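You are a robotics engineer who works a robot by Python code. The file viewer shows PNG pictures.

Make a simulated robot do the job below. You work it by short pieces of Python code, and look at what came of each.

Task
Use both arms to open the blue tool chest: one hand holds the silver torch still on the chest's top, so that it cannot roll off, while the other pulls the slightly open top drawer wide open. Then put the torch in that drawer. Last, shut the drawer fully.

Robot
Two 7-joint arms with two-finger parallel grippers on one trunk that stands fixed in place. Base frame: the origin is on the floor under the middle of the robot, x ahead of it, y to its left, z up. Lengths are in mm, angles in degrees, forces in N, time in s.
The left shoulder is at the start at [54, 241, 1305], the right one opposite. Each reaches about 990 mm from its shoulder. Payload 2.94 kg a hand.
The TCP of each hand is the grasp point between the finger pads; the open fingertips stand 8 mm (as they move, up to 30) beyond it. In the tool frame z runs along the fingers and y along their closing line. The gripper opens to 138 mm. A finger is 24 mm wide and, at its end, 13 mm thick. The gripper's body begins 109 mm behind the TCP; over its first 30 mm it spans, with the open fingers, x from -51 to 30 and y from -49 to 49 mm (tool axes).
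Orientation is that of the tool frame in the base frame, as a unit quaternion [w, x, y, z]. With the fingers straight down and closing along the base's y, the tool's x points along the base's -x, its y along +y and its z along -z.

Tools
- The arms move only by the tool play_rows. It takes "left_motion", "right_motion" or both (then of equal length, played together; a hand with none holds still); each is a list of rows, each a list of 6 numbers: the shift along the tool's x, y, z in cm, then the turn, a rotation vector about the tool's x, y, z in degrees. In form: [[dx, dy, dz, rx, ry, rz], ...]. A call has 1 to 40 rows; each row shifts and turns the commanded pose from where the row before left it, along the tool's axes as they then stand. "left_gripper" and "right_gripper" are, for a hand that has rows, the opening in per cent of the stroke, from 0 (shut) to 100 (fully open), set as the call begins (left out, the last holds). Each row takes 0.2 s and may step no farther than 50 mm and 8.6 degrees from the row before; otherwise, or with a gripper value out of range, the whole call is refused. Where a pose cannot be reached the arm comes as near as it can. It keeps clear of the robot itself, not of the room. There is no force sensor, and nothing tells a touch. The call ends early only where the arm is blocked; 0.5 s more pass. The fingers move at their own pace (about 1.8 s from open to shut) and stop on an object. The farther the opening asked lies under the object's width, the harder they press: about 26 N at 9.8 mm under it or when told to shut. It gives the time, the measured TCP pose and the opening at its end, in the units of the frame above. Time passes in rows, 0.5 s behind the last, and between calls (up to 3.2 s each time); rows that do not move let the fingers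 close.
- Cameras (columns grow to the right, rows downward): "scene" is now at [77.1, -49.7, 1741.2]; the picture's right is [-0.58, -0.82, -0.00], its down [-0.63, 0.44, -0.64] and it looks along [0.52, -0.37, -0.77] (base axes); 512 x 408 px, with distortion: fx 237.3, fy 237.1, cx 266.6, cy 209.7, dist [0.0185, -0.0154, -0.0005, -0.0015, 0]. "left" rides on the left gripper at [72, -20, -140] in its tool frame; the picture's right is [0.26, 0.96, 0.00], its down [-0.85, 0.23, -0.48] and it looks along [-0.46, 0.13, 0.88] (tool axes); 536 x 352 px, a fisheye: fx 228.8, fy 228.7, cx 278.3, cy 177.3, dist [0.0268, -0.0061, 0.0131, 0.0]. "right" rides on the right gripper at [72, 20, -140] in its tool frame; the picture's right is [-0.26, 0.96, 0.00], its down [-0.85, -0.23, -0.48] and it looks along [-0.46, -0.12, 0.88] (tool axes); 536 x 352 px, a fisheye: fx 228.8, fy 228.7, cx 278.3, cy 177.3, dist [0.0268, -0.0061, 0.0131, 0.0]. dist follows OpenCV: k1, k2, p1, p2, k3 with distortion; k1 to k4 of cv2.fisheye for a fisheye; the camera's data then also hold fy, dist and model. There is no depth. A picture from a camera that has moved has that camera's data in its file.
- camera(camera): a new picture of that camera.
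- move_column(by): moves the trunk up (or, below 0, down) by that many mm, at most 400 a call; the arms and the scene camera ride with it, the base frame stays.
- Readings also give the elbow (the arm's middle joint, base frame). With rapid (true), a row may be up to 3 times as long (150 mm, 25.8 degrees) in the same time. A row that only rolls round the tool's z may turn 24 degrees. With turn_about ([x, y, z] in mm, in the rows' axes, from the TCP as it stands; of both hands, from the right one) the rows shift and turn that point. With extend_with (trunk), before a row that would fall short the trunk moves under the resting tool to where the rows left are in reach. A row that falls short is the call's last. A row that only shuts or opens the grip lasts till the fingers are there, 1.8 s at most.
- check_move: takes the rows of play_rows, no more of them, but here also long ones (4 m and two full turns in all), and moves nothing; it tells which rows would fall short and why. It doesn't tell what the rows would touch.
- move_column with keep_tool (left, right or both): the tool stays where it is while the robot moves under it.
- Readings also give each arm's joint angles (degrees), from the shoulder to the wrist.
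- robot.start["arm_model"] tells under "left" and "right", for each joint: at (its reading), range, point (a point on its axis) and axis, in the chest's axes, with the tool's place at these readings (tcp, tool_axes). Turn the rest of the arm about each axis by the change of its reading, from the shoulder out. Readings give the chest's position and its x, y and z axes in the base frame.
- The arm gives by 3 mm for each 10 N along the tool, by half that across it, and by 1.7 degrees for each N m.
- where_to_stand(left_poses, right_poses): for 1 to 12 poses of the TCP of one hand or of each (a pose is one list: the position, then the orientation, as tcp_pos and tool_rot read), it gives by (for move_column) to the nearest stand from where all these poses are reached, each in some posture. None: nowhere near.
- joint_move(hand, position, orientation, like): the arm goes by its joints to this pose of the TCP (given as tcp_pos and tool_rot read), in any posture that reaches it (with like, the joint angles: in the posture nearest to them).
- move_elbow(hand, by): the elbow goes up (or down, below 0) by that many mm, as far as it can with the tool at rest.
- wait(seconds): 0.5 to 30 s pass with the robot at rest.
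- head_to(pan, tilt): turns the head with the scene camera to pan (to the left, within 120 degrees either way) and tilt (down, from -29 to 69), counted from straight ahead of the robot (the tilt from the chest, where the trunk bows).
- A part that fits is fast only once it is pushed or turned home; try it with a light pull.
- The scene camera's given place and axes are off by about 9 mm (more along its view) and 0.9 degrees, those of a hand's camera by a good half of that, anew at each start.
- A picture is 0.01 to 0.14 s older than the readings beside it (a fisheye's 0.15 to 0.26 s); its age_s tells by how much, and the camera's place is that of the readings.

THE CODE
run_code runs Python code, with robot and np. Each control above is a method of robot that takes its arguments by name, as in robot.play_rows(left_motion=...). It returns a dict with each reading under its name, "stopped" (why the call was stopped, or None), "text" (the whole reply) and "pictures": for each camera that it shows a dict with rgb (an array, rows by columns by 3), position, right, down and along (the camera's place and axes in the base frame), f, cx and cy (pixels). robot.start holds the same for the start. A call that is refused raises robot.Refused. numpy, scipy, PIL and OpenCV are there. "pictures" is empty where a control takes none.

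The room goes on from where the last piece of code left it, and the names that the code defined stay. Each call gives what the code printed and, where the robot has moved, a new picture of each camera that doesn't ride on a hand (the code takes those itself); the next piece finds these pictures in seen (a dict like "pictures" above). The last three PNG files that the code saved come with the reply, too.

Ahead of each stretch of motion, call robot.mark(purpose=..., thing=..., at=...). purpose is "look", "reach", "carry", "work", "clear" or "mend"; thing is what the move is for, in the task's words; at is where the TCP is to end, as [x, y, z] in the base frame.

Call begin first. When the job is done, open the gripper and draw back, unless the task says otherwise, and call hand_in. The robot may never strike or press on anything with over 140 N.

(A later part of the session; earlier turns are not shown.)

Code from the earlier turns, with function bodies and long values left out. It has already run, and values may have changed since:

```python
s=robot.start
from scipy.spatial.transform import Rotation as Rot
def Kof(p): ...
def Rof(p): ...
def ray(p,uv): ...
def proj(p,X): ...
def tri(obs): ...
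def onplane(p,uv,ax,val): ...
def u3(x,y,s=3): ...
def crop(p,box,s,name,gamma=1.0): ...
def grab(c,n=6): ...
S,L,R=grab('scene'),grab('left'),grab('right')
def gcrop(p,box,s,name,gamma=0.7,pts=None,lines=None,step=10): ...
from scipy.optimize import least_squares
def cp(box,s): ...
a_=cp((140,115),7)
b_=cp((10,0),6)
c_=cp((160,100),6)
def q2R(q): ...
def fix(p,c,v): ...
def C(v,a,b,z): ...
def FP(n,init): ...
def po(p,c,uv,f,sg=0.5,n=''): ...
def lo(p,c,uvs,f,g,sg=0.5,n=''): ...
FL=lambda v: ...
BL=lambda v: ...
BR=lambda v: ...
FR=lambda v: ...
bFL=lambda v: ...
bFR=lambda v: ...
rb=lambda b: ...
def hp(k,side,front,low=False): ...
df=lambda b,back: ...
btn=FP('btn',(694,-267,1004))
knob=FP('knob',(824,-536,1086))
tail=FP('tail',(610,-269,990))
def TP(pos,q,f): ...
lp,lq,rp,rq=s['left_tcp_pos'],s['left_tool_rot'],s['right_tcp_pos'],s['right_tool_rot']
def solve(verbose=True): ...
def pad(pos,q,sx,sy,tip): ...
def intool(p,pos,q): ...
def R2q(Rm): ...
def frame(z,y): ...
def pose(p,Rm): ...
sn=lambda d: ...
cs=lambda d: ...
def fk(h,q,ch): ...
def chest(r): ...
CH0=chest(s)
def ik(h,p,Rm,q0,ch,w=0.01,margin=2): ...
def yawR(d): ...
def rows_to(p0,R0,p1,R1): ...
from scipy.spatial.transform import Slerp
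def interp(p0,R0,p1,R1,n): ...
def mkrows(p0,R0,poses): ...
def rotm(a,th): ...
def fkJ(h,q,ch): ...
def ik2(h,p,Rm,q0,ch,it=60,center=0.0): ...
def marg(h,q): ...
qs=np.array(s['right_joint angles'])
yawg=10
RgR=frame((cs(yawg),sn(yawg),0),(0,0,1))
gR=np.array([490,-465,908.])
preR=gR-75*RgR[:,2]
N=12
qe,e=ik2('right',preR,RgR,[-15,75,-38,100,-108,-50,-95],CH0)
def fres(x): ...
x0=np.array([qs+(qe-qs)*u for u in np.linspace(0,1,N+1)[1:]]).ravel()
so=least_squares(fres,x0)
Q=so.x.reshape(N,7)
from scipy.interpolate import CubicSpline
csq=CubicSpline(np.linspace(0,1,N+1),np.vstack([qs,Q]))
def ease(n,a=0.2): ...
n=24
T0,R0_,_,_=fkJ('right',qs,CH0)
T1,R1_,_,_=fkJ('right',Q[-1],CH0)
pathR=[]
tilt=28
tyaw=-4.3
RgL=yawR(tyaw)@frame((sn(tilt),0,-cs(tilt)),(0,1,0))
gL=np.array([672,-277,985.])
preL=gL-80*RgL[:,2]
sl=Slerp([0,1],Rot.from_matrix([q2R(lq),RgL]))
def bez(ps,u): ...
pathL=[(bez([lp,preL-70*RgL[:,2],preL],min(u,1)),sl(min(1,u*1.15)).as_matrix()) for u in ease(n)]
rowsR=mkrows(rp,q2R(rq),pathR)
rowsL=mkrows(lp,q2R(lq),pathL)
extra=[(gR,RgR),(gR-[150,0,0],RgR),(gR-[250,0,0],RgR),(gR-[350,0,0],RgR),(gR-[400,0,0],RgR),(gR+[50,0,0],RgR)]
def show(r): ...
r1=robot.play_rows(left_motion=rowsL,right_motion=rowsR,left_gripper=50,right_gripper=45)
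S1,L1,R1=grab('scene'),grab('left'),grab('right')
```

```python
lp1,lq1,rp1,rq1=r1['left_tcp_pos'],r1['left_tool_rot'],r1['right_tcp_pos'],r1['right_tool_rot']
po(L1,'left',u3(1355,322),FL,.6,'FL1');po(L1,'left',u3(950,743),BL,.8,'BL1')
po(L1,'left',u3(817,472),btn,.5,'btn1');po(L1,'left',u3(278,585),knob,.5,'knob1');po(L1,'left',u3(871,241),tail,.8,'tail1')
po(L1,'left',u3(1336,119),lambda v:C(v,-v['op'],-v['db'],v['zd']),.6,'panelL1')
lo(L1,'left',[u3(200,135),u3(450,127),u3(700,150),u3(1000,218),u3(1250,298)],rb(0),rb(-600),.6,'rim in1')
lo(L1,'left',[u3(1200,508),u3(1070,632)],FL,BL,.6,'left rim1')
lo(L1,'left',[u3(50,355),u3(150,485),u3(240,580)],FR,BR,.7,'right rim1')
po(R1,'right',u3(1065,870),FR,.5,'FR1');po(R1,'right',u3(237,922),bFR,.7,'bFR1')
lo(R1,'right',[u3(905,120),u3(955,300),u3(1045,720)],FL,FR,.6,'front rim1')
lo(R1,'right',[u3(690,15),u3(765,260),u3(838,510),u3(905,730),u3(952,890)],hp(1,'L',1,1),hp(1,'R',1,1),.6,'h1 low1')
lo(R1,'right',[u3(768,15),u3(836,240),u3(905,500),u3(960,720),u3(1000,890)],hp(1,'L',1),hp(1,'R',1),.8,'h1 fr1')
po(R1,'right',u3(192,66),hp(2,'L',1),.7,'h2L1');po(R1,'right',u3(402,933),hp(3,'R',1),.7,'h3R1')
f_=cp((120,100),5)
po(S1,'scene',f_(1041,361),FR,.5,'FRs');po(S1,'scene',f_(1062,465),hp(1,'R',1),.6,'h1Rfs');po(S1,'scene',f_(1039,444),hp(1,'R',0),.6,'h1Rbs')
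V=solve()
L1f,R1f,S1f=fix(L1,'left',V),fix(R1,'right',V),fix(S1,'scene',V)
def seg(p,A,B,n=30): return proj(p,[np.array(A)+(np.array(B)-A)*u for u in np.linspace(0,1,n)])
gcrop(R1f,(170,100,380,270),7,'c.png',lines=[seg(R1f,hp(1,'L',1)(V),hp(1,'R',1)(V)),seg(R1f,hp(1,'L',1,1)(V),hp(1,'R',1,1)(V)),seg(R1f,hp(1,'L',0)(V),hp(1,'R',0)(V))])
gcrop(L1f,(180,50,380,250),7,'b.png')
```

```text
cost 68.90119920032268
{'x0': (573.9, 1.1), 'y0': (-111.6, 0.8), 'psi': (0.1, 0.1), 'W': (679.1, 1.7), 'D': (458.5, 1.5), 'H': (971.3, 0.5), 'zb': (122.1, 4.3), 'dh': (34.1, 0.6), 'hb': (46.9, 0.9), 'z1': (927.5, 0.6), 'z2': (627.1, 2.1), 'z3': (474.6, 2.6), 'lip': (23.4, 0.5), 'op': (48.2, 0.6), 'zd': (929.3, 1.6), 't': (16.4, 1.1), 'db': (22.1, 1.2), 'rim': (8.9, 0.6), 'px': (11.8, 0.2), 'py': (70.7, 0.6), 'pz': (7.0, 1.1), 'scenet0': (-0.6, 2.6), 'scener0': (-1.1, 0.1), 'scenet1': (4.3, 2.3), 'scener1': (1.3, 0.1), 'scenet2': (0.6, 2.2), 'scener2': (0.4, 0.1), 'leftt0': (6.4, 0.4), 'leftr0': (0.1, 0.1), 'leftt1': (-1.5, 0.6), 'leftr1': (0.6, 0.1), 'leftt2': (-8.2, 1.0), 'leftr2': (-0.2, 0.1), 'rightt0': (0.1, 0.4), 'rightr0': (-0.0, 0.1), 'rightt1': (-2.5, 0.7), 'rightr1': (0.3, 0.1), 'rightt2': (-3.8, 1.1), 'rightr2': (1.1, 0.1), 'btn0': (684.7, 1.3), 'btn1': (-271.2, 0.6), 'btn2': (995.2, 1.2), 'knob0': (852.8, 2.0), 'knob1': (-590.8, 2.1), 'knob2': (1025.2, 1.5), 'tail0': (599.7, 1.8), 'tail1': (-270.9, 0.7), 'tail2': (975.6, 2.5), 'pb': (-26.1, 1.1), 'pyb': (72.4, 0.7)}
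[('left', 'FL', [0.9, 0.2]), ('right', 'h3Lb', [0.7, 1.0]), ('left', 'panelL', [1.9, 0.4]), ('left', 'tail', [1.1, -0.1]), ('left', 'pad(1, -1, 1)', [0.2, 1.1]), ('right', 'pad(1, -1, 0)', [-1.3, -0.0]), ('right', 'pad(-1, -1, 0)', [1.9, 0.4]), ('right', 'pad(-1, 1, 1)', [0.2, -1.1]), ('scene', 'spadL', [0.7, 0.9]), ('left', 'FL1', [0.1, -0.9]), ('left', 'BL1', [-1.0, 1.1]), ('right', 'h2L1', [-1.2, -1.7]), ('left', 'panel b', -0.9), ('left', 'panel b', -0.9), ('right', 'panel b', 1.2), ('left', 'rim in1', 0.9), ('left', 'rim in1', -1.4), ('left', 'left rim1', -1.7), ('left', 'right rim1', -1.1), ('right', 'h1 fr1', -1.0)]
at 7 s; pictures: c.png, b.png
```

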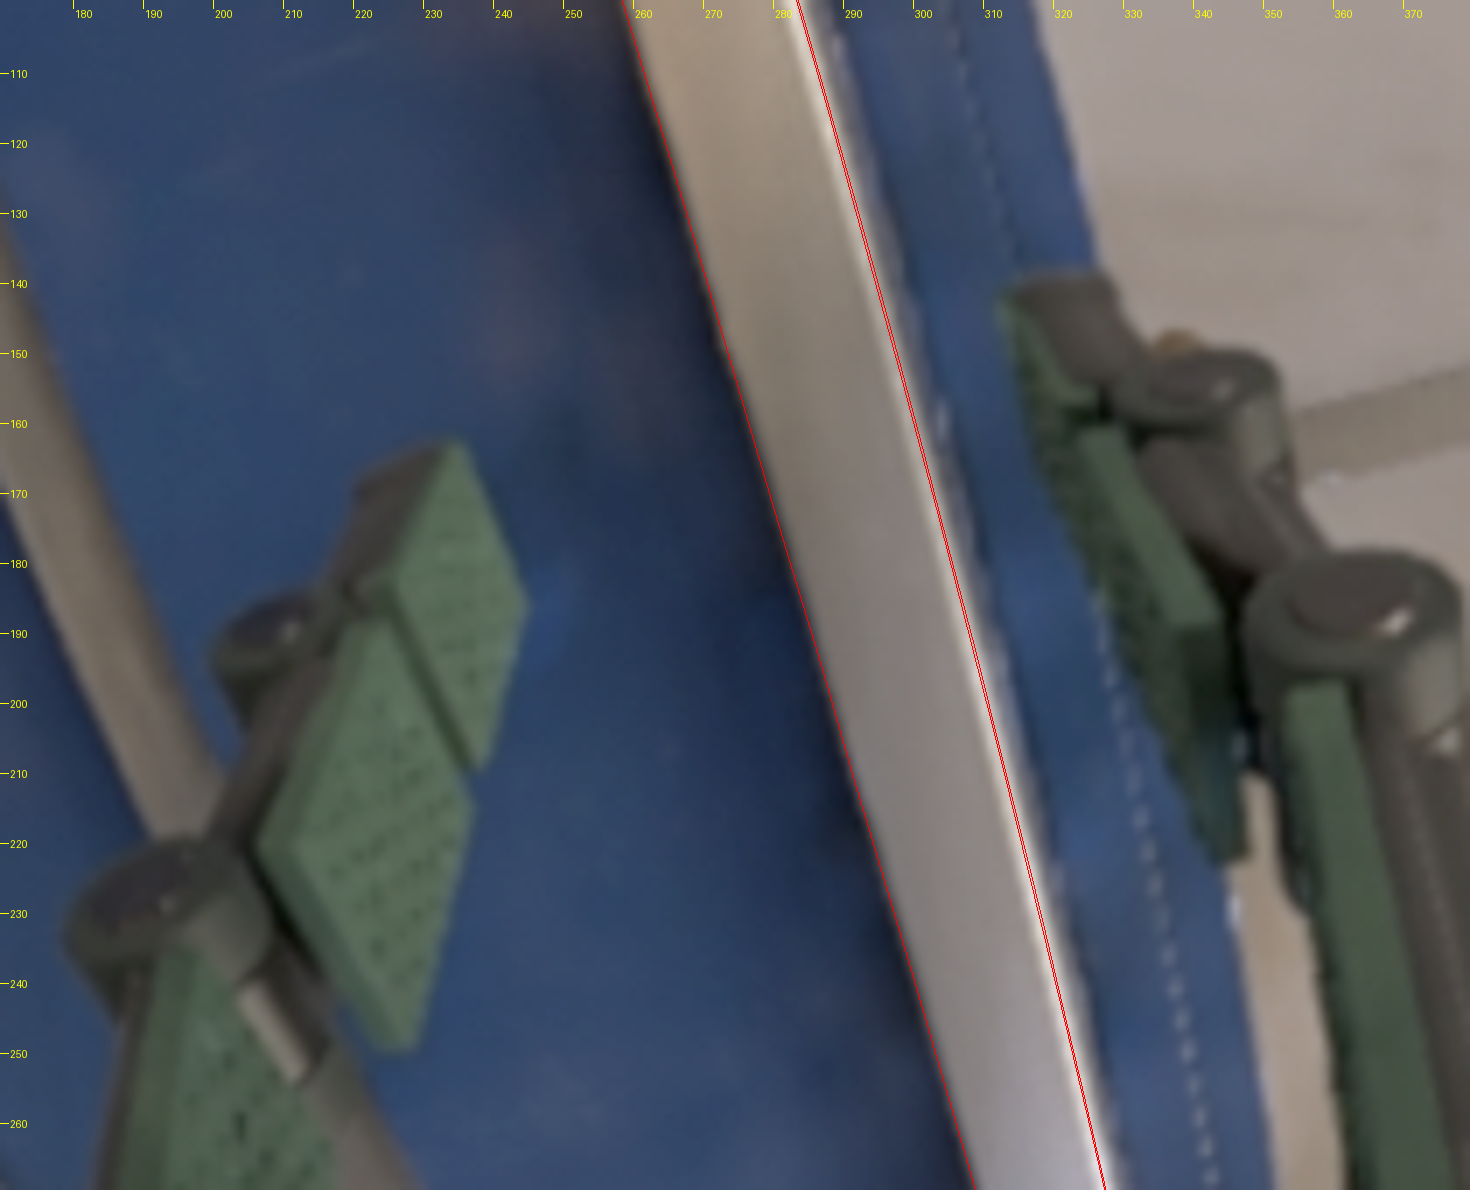

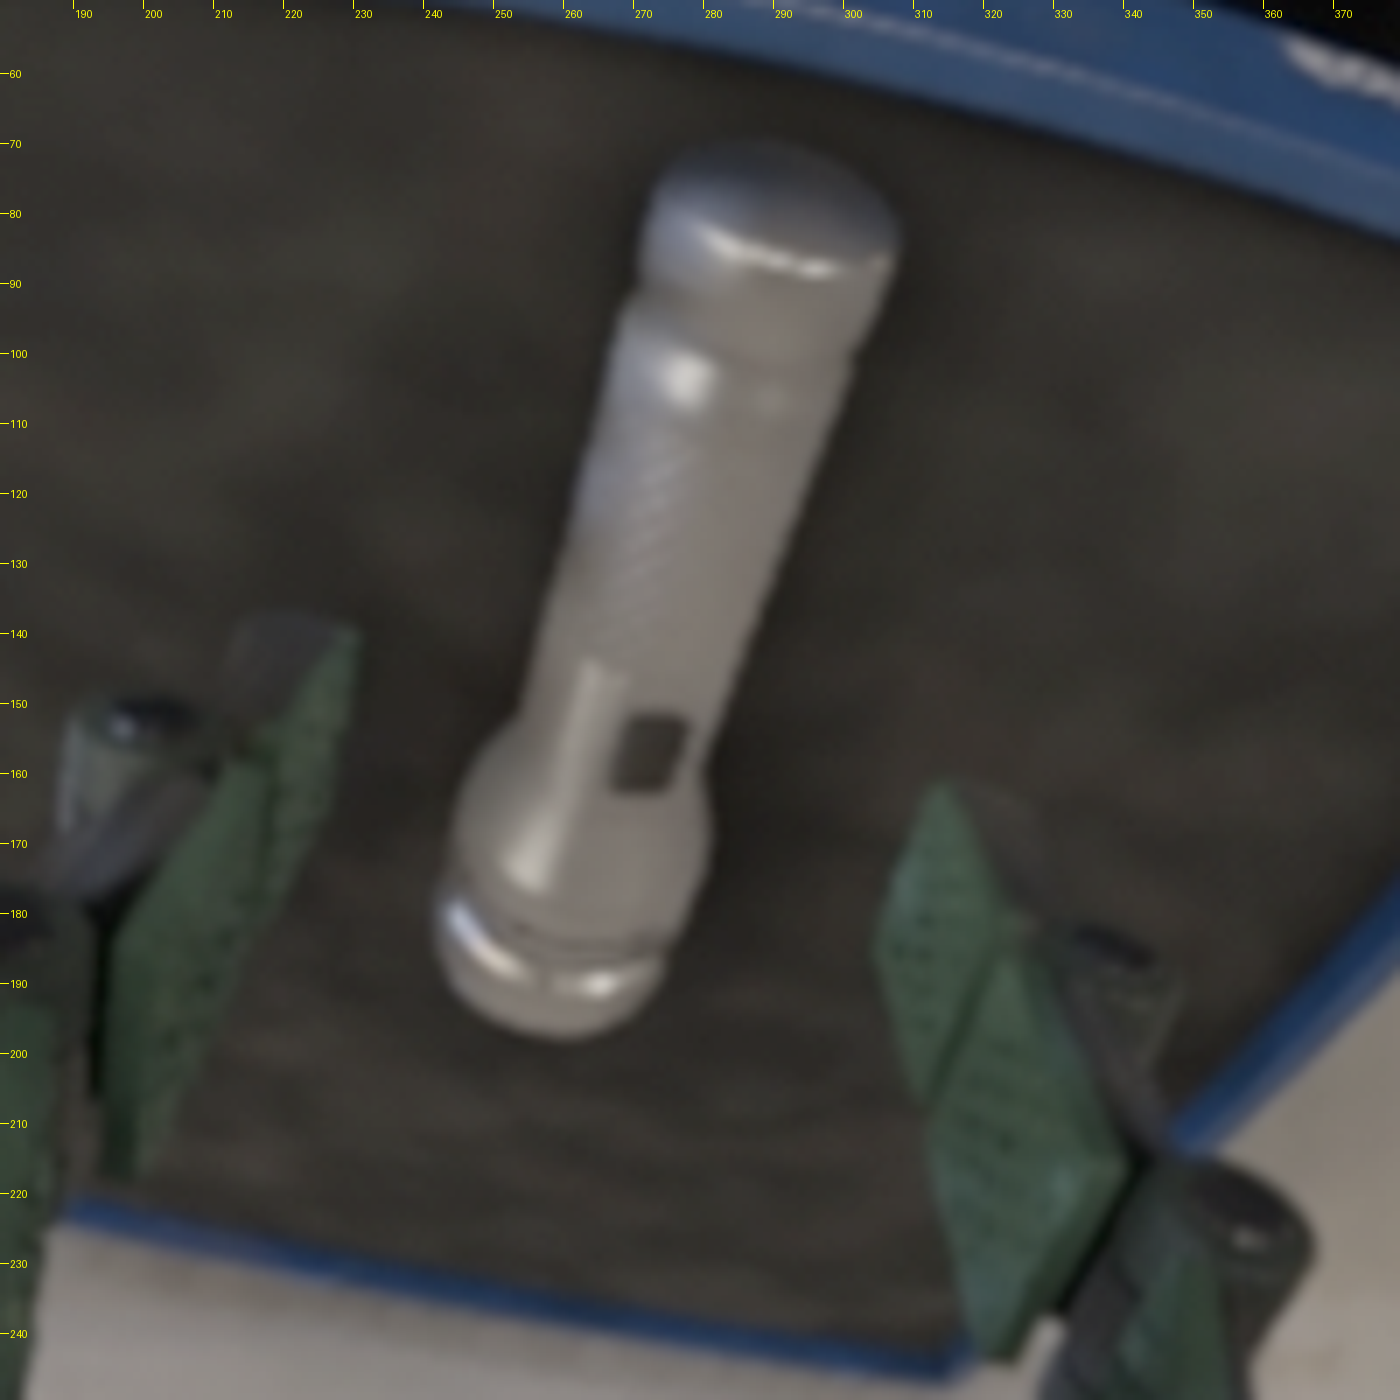

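```python
g_=cp((180,50),7); h_=cp((170,100),7)
L0f,R0f,S0f=fix(L,'left',V),fix(R,'right',V),fix(S,'scene',V)
bar=[(L1f,g_(*u),1) for u in[(612,350),(578,490),(545,620),(525,700),(846,390),(800,510),(755,635),(722,720)]]
bar+=[(L0f,b_(*u),.5) for u in[(940,440),(1036,452),(912,590),(1003,600),(925,515),(1018,525)]]
bar+=[(R0f,c_(*u),.5) for u in[(1246,880),(1328,880),(1247,840),(1330,840),(1245,930)]]
bar+=[(S0f,a_(*u),.25) for u in[(558,660),(590,705),(610,640),(637,680)]]
head=[(L1f,g_(*u),1) for u in[(436,910),(450,850),(690,900),(668,960)]]+[(L0f,b_(*u),.5) for u in[(861,768),(986,785),(868,725),(993,735)]]+[(R0f,c_(*u),.5) for u in[(1225,1045),(1329,1045)]]
def fr(x):
    A=np.array([660,x[0],x[1]]);d=np.array([1,x[2],x[3]]);d/=np.linalg.norm(d);r=[]
    for ob,rad in((bar,x[4]),(head,x[5])):
        for p,uv,w in ob:
            o,e=ray(p,uv);nn=np.cross(d,e);nn/=np.linalg.norm(nn); r.append(w*(abs(nn@(A-o))-rad))
    return np.array(r)
so=least_squares(fr,[-276,975,-.07,.04,16.5,24]); print(so.x.round(3),so.fun.round(1),np.degrees(np.arctan(so.x[2:4])))
TO=so.x
Lt=intool(L1f,lp1,lq1); Rt=intool(R1f,rp1,rq1)
for n,u in {'-y tip+x':g_(360,628),'+y tip+x':g_(944,778),'+y base+x':g_(1003,915)}.items(): print('L',n,onplane(Lt,u,0,11.8))
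print('L +y tip-x',onplane(Lt,g_(871,950),0,-11.8))
for n,u in {'-y tip+x':h_(461,438),'+y tip+x':h_(996,296),'-y base+x':h_(392,585)}.items(): print('R',n,onplane(Rt,u,0,11.8))
print('R -y tip-x',onplane(Rt,h_(530,603),0,-11.8))
for n,u in {'k2':h_(1352,603),'k1':h_(1200,380),'k2-':h_(140,890),'k1-':h_(270,625)}.items(): print('R',n,onplane(Rt,u,0,13))
R0t=intool(R0f,rp,rq)
for n,u in {'k2':u3(1362,560),'k1':u3(1232,459),'k2-':u3(378,790),'k1-':u3(462,655)}.items(): print('R0',n,onplane(R0t,u,0,13))
print('handle top back edge',[onplane(R1f,h_(*u),0,525.7) for u in[(895,200),(1015,700),(1085,1000)]],[onplane(R1f,h_(*u),0,491.6) for u in[(848,200),(980,700),(1056,1000)]])
```

```text
[-2.74372e+02  9.81614e+02 -6.40000e-02  6.00000e-02  1.56150e+01
  2.24660e+01] [-0.6 -0.9 -0.8 -0.8 -0.1 -0.1  0.4  0.3  1.3 -0.2  0.6  0.1  1.  -0.2
  1.2 -0.3  1.1 -0.4  1.1  0.2 -0.2 -0.1 -0.1 -0.4 -0.7 -0.4  0.1  0.8
  0.3  0.7 -0.1  1.2 -0.3] [-3.67456792  3.41021524]
L -y tip+x [ 11.8 -33.8  28. ]
L +y tip+x [11.8 38.1 27.1]
L +y base+x [11.8 39.3 -6.5]
L +y tip-x [-11.8  36.2  24.1]
R -y tip+x [ 11.8 -30.8  24.1]
R +y tip+x [11.8 31.9 22.9]
R -y base+x [ 11.8 -32.6  -8.9]
R -y tip-x [-11.8 -30.9  25.3]
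R k2 [ 13.   46.3 -52.4]
R k1 [ 13.   45.8 -12.8]
R k2- [ 13.  -45.4 -52.1]
R k1- [ 13.  -44.5 -12.9]
R0 k2 [ 13.   86.2 -71.3]
R0 k1 [ 13.   84.7 -31.5]
R0 k2- [ 13.  -84.6 -72.5]
R0 k1- [ 13.  -84.3 -30.9]
handle top back edge [array([ 525.7, -459.5,  933.8]), array([ 525.7, -551.6,  932.3]), array([ 525.7, -620.1,  932. ])] [array([ 491.6, -453.5,  926.8]), array([ 491.6, -533.8,  926.6]), array([ 491.6, -593.4,  926.9])]
at 7 s; pictures: none, as the robot has not moved
```

```python
def fr(x):
    A=np.array([660,x[0],x[1]]);d=np.array([1,x[2],x[3]]);d/=np.linalg.norm(d);r=[]
    for ob,rad in((bar,x[4]),(head,x[5])):
        for p,uv,w in ob:
            o,e=ray(p,uv);nn=np.cross(d,e);nn/=np.linalg.norm(nn); r.append(w*(abs(nn@(A-o))-rad-x[6]*np.linalg.norm(A-o)/230))
    return np.array(r)
so=least_squares(fr,[-276,975,-.07,.04,16.5,24,0.3]); print(so.x.round(3),so.fun.round(1),np.degrees(np.arctan(so.x[2:4])))
TO=so.x
print('tail',tri([(L1f,g_(775,208)),(L0f,b_(1016,338)),(R0f,c_(1291,772)),(S0f,a_(640,735))]))
print('btn',tri([(L1f,g_(652,752)),(L0f,b_(955,587)),(R0f,c_(1309,956))]))
# rim inner face foot (mat level) on the left side, seen from the left camera
print([onplane(L1f,u3(*u),1,V['y0']-V['rim']) for u in[(1300,325),(1200,445),(1100,560)]])
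gcrop(L1f,(340,70,470,220),9,'b.png',gamma=.6,lines=[seg(L1f,C(V,0,-V['rim'],z),C(V,450,-V['rim'],z)) for z in (V['H'],V['H']-10)])
```

```text
[-2.74375e+02  9.82019e+02 -6.40000e-02  5.80000e-02  1.46020e+01
  2.14860e+01  6.92000e-01] [-0.3 -0.6 -0.5 -0.5  0.1  0.2  0.6  0.6  1.  -0.4  0.2 -0.   0.7 -0.4
  0.9 -0.7  0.8 -0.8  0.8 -0.3 -0.7 -0.6 -0.6 -0.1 -0.5 -0.1  0.4  0.4
  0.1  0.3 -0.3  0.9 -0.7] [-3.68376147  3.3432143 ]
tail (array([ 599.4, -271.2,  975.7]), [0.7, 1.9, 1.4, 0.8])
btn (array([ 684.3, -271.1,  996.1]), [1.5, 1.5, 0.2])
[array([ 589.8, -120.5,  960.7]), array([ 659.3, -120.5,  958.5]), array([ 751.2, -120.5,  958. ])]
at 7 s; pictures: b.png
```

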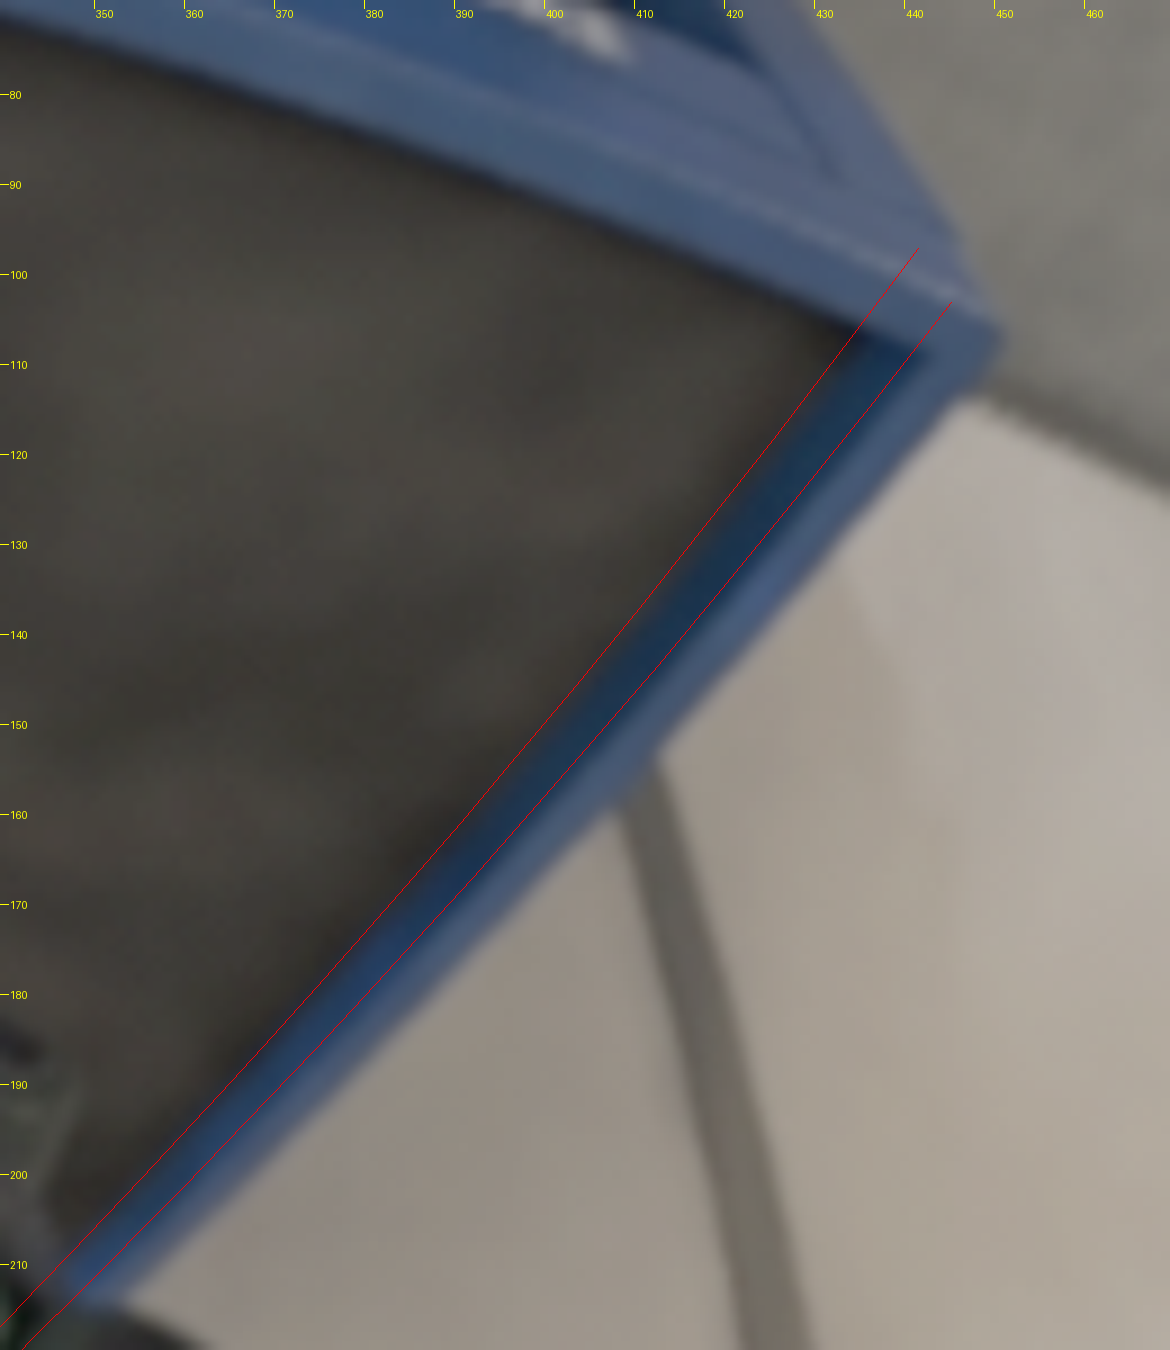

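```python
cmd={'left':(preL.copy(),RgL.copy()),'right':(preR.copy(),RgR.copy())}
def go(left=None,right=None,check=False,**kw):
    a={}
    for h,ps in(('left',left),('right',right)):
        if ps is not None: a[h+'_motion']=mkrows(*cmd[h],ps)
    if check: return robot.check_move(**a)['text']
    r=robot.play_rows(**a,**kw)
    for h,ps in(('left',left),('right',right)):
        if ps is not None: cmd[h]=(np.array(ps[-1][0],float),ps[-1][1])
    show(r); return r
def line(h,p1,R1=None,n=8,via=(),a=0.3):
    p0,R0=cmd[h]; R1=R0 if R1 is None else R1; sl=Slerp([0,1],Rot.from_matrix([R0,R1]))
    return [(bez([p0,*via,p1],min(u,1)),sl(min(u,1)).as_matrix()) for u in ease(n,a)]
def hold(h,n): return [cmd[h]]*n
RgL=yawR(-3.8)@frame((sn(28),0,-cs(28)),(0,1,0)); gL=np.array([657,-274.5,998.])
pl=line('left',gL,RgL,n=7)
print(go(left=pl,check=True))
robot.mark(purpose='reach',thing='silver torch',at=gL.tolist())
r2=go(left=pl)
L2=grab('left'); gcrop(L2,(130,20,430,280),5,'b.png')
```

```text
every row is in reach
stopped None
time_s 9.1
left_tcp_pos [656.5, -274.3, 999.1]
left_tool_rot [0.243, 0.031, 0.969, -0.008]
left_grip_width 68.7
left_joint angles [93.7, -8.0, -82.2, 52.7, 62.1, -73.6, 81.4]
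left_elbow [378.5, 55.4, 1256.9]
right_tcp_pos [416.5, -477.2, 908.7]
right_tool_rot [0.455, 0.456, 0.541, 0.54]
right_grip_width 62.1
right_joint angles [-30.3, 67.1, -14.0, 98.0, -126.0, -40.1, -85.7]
right_elbow [-81.7, -588.2, 1149.1]
chest position [12.6, 0.3, 1278.2]
at 9 s; pictures: scene, b.png
```

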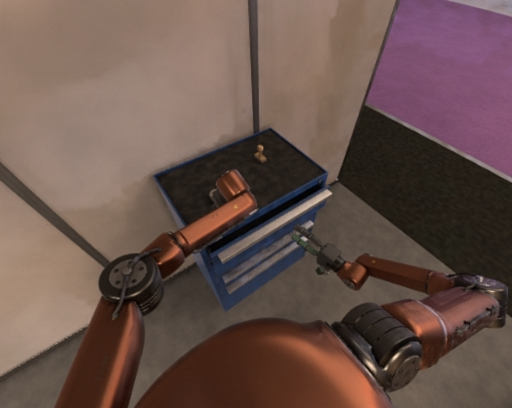

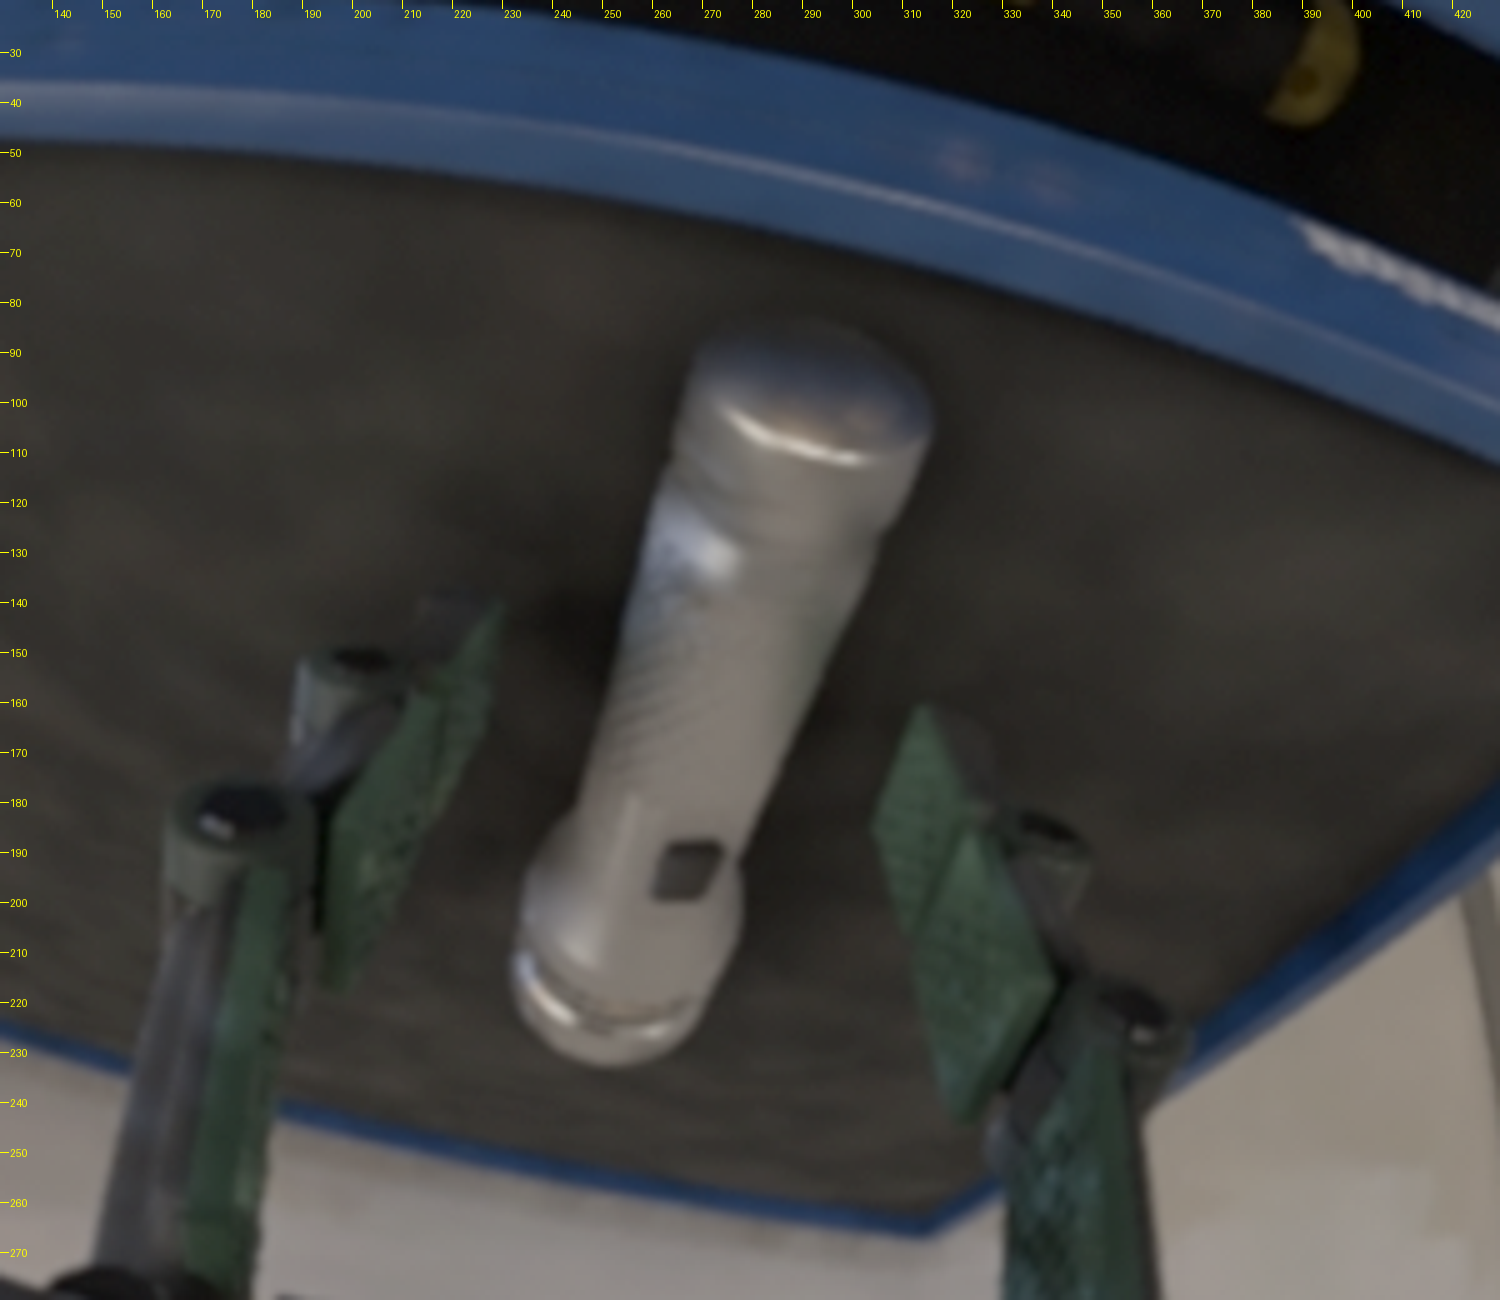

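```python
i_=cp((130,20),5); L2f=fix(L2,'left',V)
print('btn',tri([(L1f,g_(652,752)),(L0f,b_(955,587)),(R0f,c_(1309,956)),(L2f,i_(688,870))]), tri([(L0f,b_(955,587)),(L2f,i_(688,870))]))
bar2=[(L2f,i_(*u),1.2) for u in[(645,520),(615,665),(585,785),(868,585),(815,695),(762,810)]]
bar+=bar2
so=least_squares(fr,TO); print(so.x.round(3),so.fun.round(1),np.degrees(np.arctan(so.x[2:4])))
```

```text
btn (array([ 684.5, -271.2,  995.7]), [1.4, 1.5, 0.5, 0.5]) (array([ 685. , -272. ,  995.3]), [0.9, 0.9])
[-2.74619e+02  9.81675e+02 -6.10000e-02  6.00000e-02  1.46490e+01
  2.15410e+01  6.73000e-01] [-0.7 -0.9 -0.8 -0.6  0.5  0.5  0.9  0.8  0.9 -0.3  0.2 -0.   0.6 -0.3
  0.7 -0.5  0.6 -0.6  0.7 -0.2 -0.6 -0.7 -0.6  0.9 -0.   0.3 -0.1 -0.5
 -0.6 -0.1 -0.5 -0.1  0.4  0.5  0.1  0.4 -0.3  0.9 -0.7] [-3.50736494  3.44418253]
at 9 s; pictures: none, as the robot has not moved
```

```python
gR=np.array([487,-466,917.0])
pr=line('right',gR,n=8,via=[gR-45*RgR[:,2]])
print(go(left=hold('left',8),right=pr,check=True))
robot.mark(purpose='reach',thing='silver torch and top drawer handle',at=gR.tolist())
r3=go(left=hold('left',8),right=pr,left_gripper=0)
L3,R3=grab('left'),grab('right'); gcrop(L3,(130,20,430,280),4,'b.png'); gcrop(R3,(150,80,410,280),5,'c.png')
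```

```text
every row is in reach
stopped None
time_s 11.6
left_tcp_pos [656.8, -274.4, 999.2]
left_tool_rot [0.242, 0.031, 0.97, -0.008]
left_grip_width 30.1
left_joint angles [93.7, -8.1, -82.2, 52.5, 62.2, -73.7, 81.2]
left_elbow [380.6, 51.0, 1257.4]
right_tcp_pos [487.6, -465.3, 917.3]
right_tool_rot [0.455, 0.456, 0.541, 0.54]
right_grip_width 62.1
right_joint angles [-19.9, 65.0, -15.6, 95.8, -125.0, -32.3, -86.3]
right_elbow [-36.6, -582.1, 1124.5]
chest position [12.8, 0.2, 1278.2]
at 12 s; pictures: scene, b.png, c.png
```

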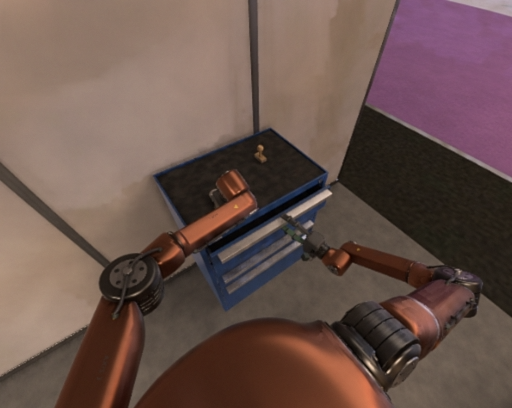

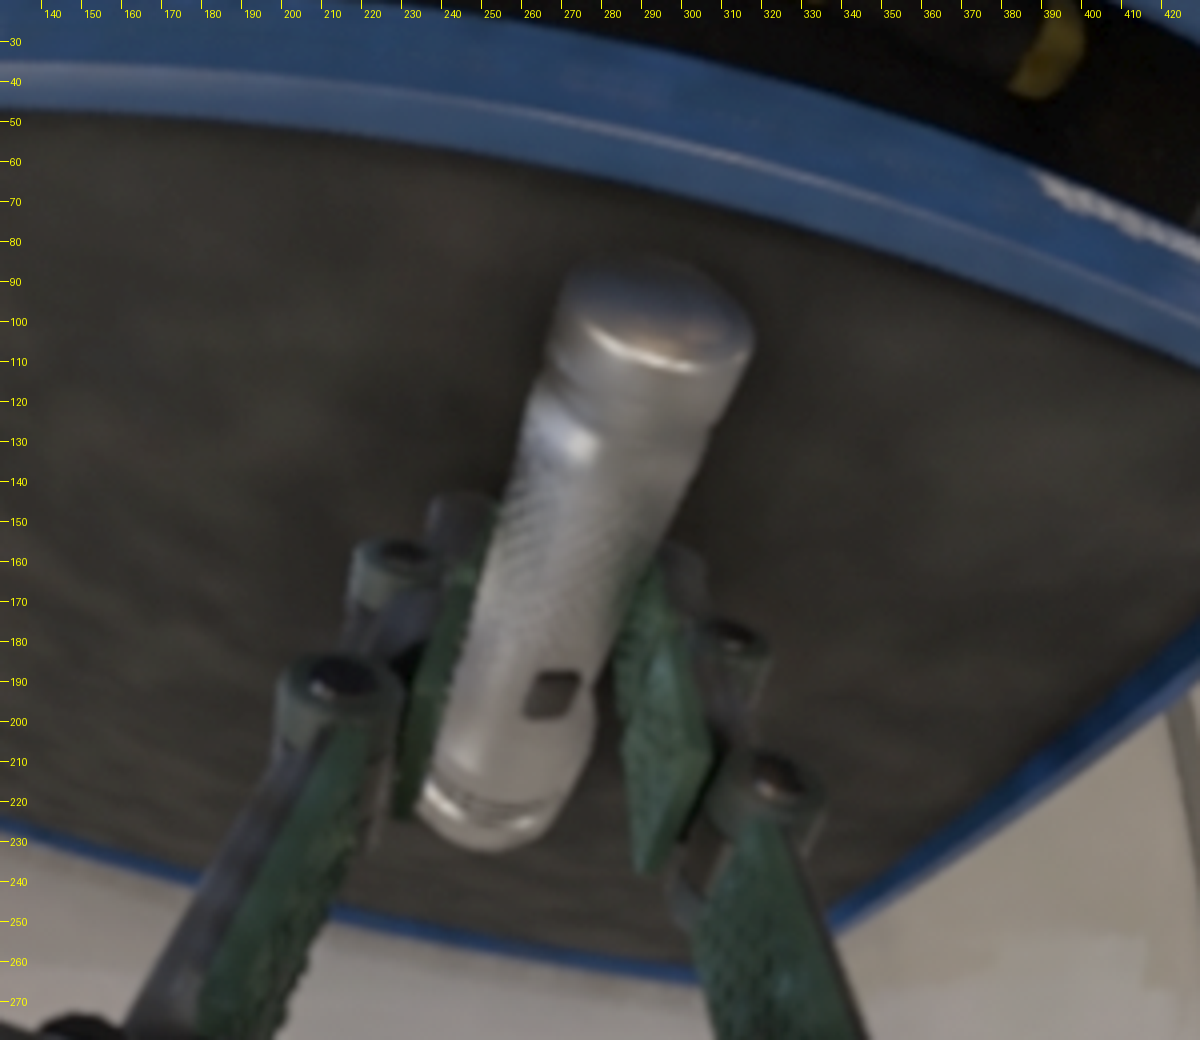

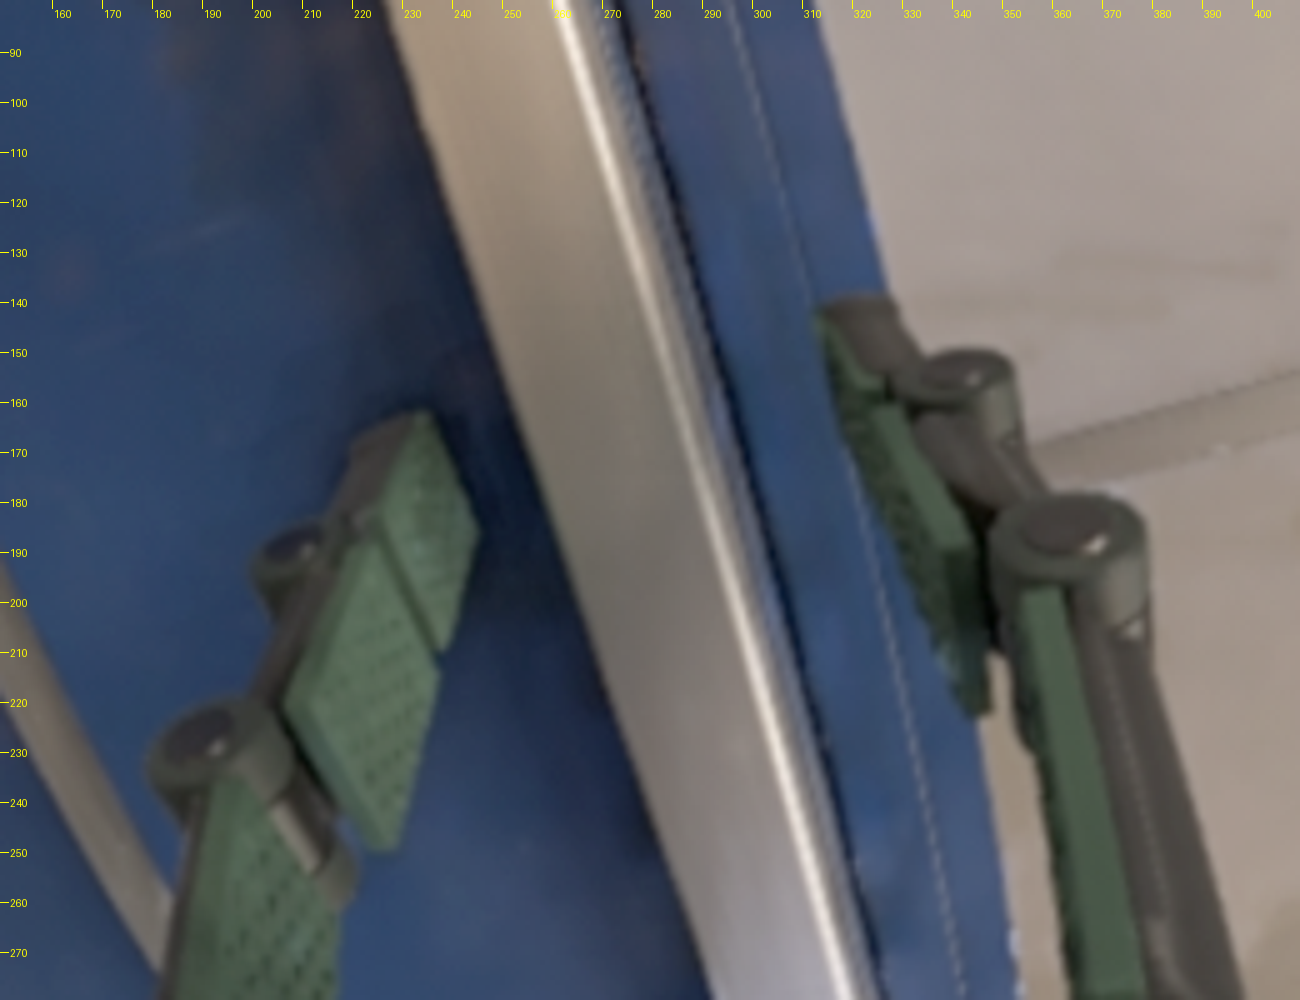

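```python
j_=cp((150,80),5); R3f=fix(R3,'right',V)
print('low',[onplane(R3f,j_(*u),0,491.6) for u in[(420,120),(552,510),(675,880)]])
print('hl',[onplane(R3f,j_(*u),0,492.6) for u in[(597,120),(712,510),(815,880)]])
print('back',[onplane(R3f,j_(*u),0,525.7) for u in[(645,120),(757,510),(850,880)]])
robot.mark(purpose='reach',thing='top drawer handle',at=gR.tolist())
r4=go(right=hold('right',1),right_gripper=0)
R4=grab('right'); gcrop(R4,(150,80,410,280),5,'c.png')
```

```text
low [array([ 491.6, -404.8,  903.6]), array([ 491.6, -464. ,  904.5]), array([ 491.6, -534.1,  904. ])]
hl [array([ 492.6, -412.1,  926.8]), array([ 492.6, -470.5,  927.1]), array([ 492.6, -541.5,  927.1])]
back [array([ 525.7, -413.9,  931.9]), array([ 525.7, -484.5,  932.4]), array([ 525.7, -570.4,  931.9])]
stopped None
time_s 13.4
left_tcp_pos [657.0, -274.6, 999.2]
left_tool_rot [0.243, 0.032, 0.969, -0.008]
left_grip_width 30.1
left_joint angles [93.7, -8.1, -82.2, 52.5, 62.2, -73.8, 81.2]
left_elbow [380.6, 51.0, 1257.4]
right_tcp_pos [486.2, -464.9, 915.7]
right_tool_rot [0.456, 0.456, 0.542, 0.54]
right_grip_width 23.6
right_joint angles [-20.1, 64.9, -15.6, 95.9, -125.0, -32.4, -86.6]
right_elbow [-40.4, -583.3, 1121.4]
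chest position [13.1, -2.6, 1277.3]
at 13 s; pictures: scene, c.png
```

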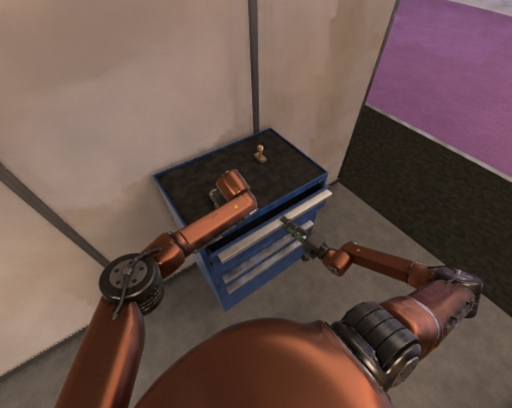

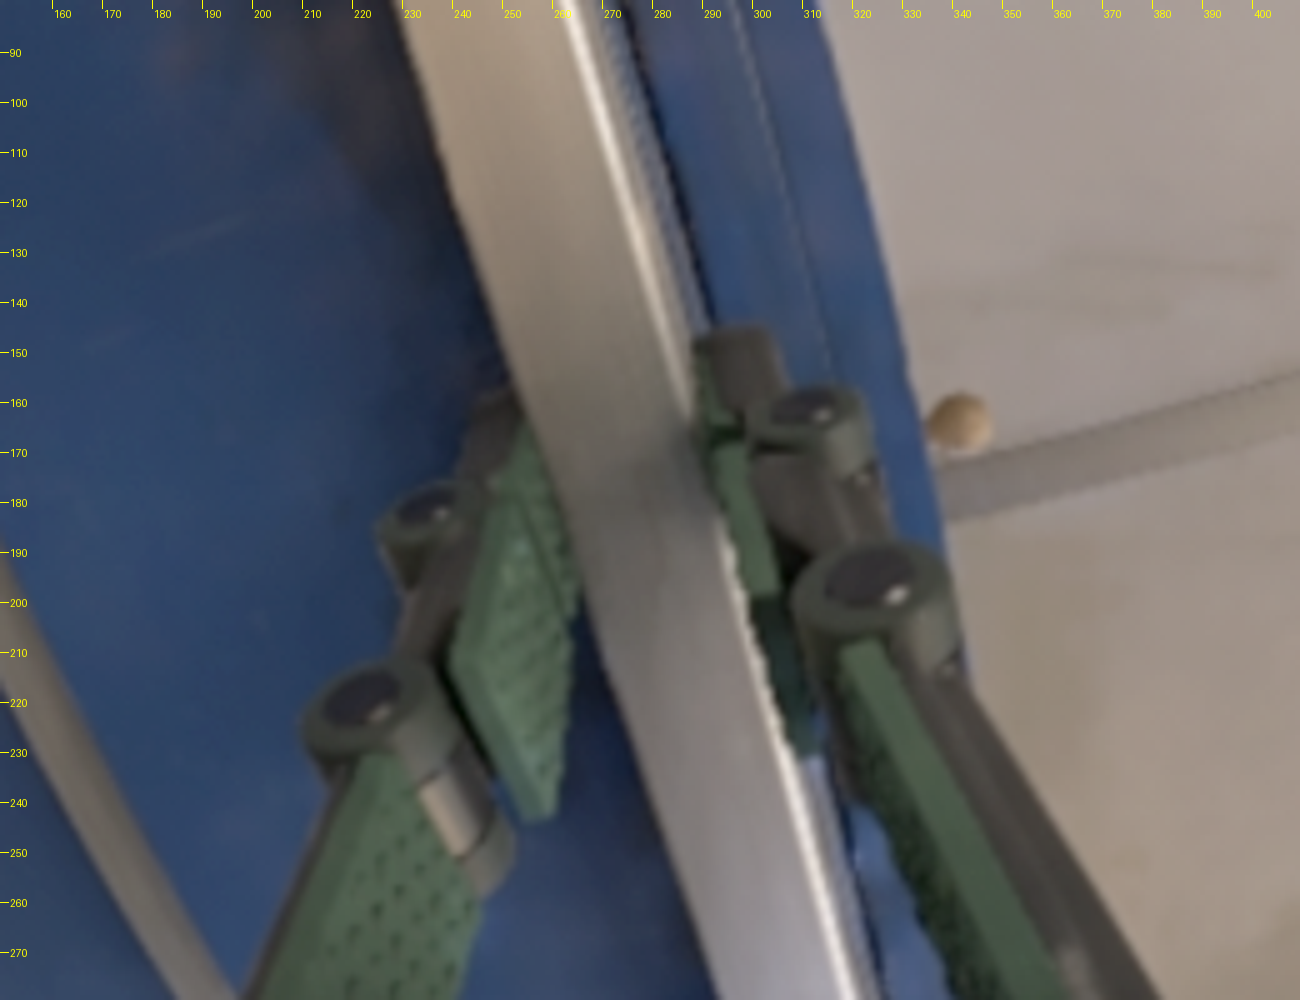

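```python
t1=np.array([267,-466.2,916.2])
pr=line('right',t1,n=16,a=0.25)
print(go(right=pr,check=True))
robot.mark(purpose='work',thing='top drawer',at=t1.tolist())
r5=go(right=pr)
S5,L5,R5=grab('scene'),grab('left'),grab('right'); gcrop(R5,(150,80,410,280),4,'c.png'); gcrop(L5,(0,0,536,352),2,'b.png',step=20); gcrop(S5,(160,130,400,350),6,'a.png',gamma=.55)
```

```text
every row is in reach
stopped None
time_s 17.1
left_tcp_pos [656.6, -274.3, 998.6]
left_tool_rot [0.244, 0.031, 0.969, -0.007]
left_grip_width 30.1
left_joint angles [93.7, -7.9, -82.2, 52.9, 62.0, -73.8, 81.4]
left_elbow [380.9, 54.1, 1255.4]
right_tcp_pos [267.9, -464.3, 916.1]
right_tool_rot [0.458, 0.453, 0.541, 0.54]
right_grip_width 23.6
right_joint angles [-52.2, 67.9, -10.9, 104.5, -128.9, -55.3, -89.0]
right_elbow [-159.1, -572.9, 1211.8]
chest position [13.3, -3.1, 1277.3]
at 17 s; pictures: scene, c.png, b.png, a.png
```

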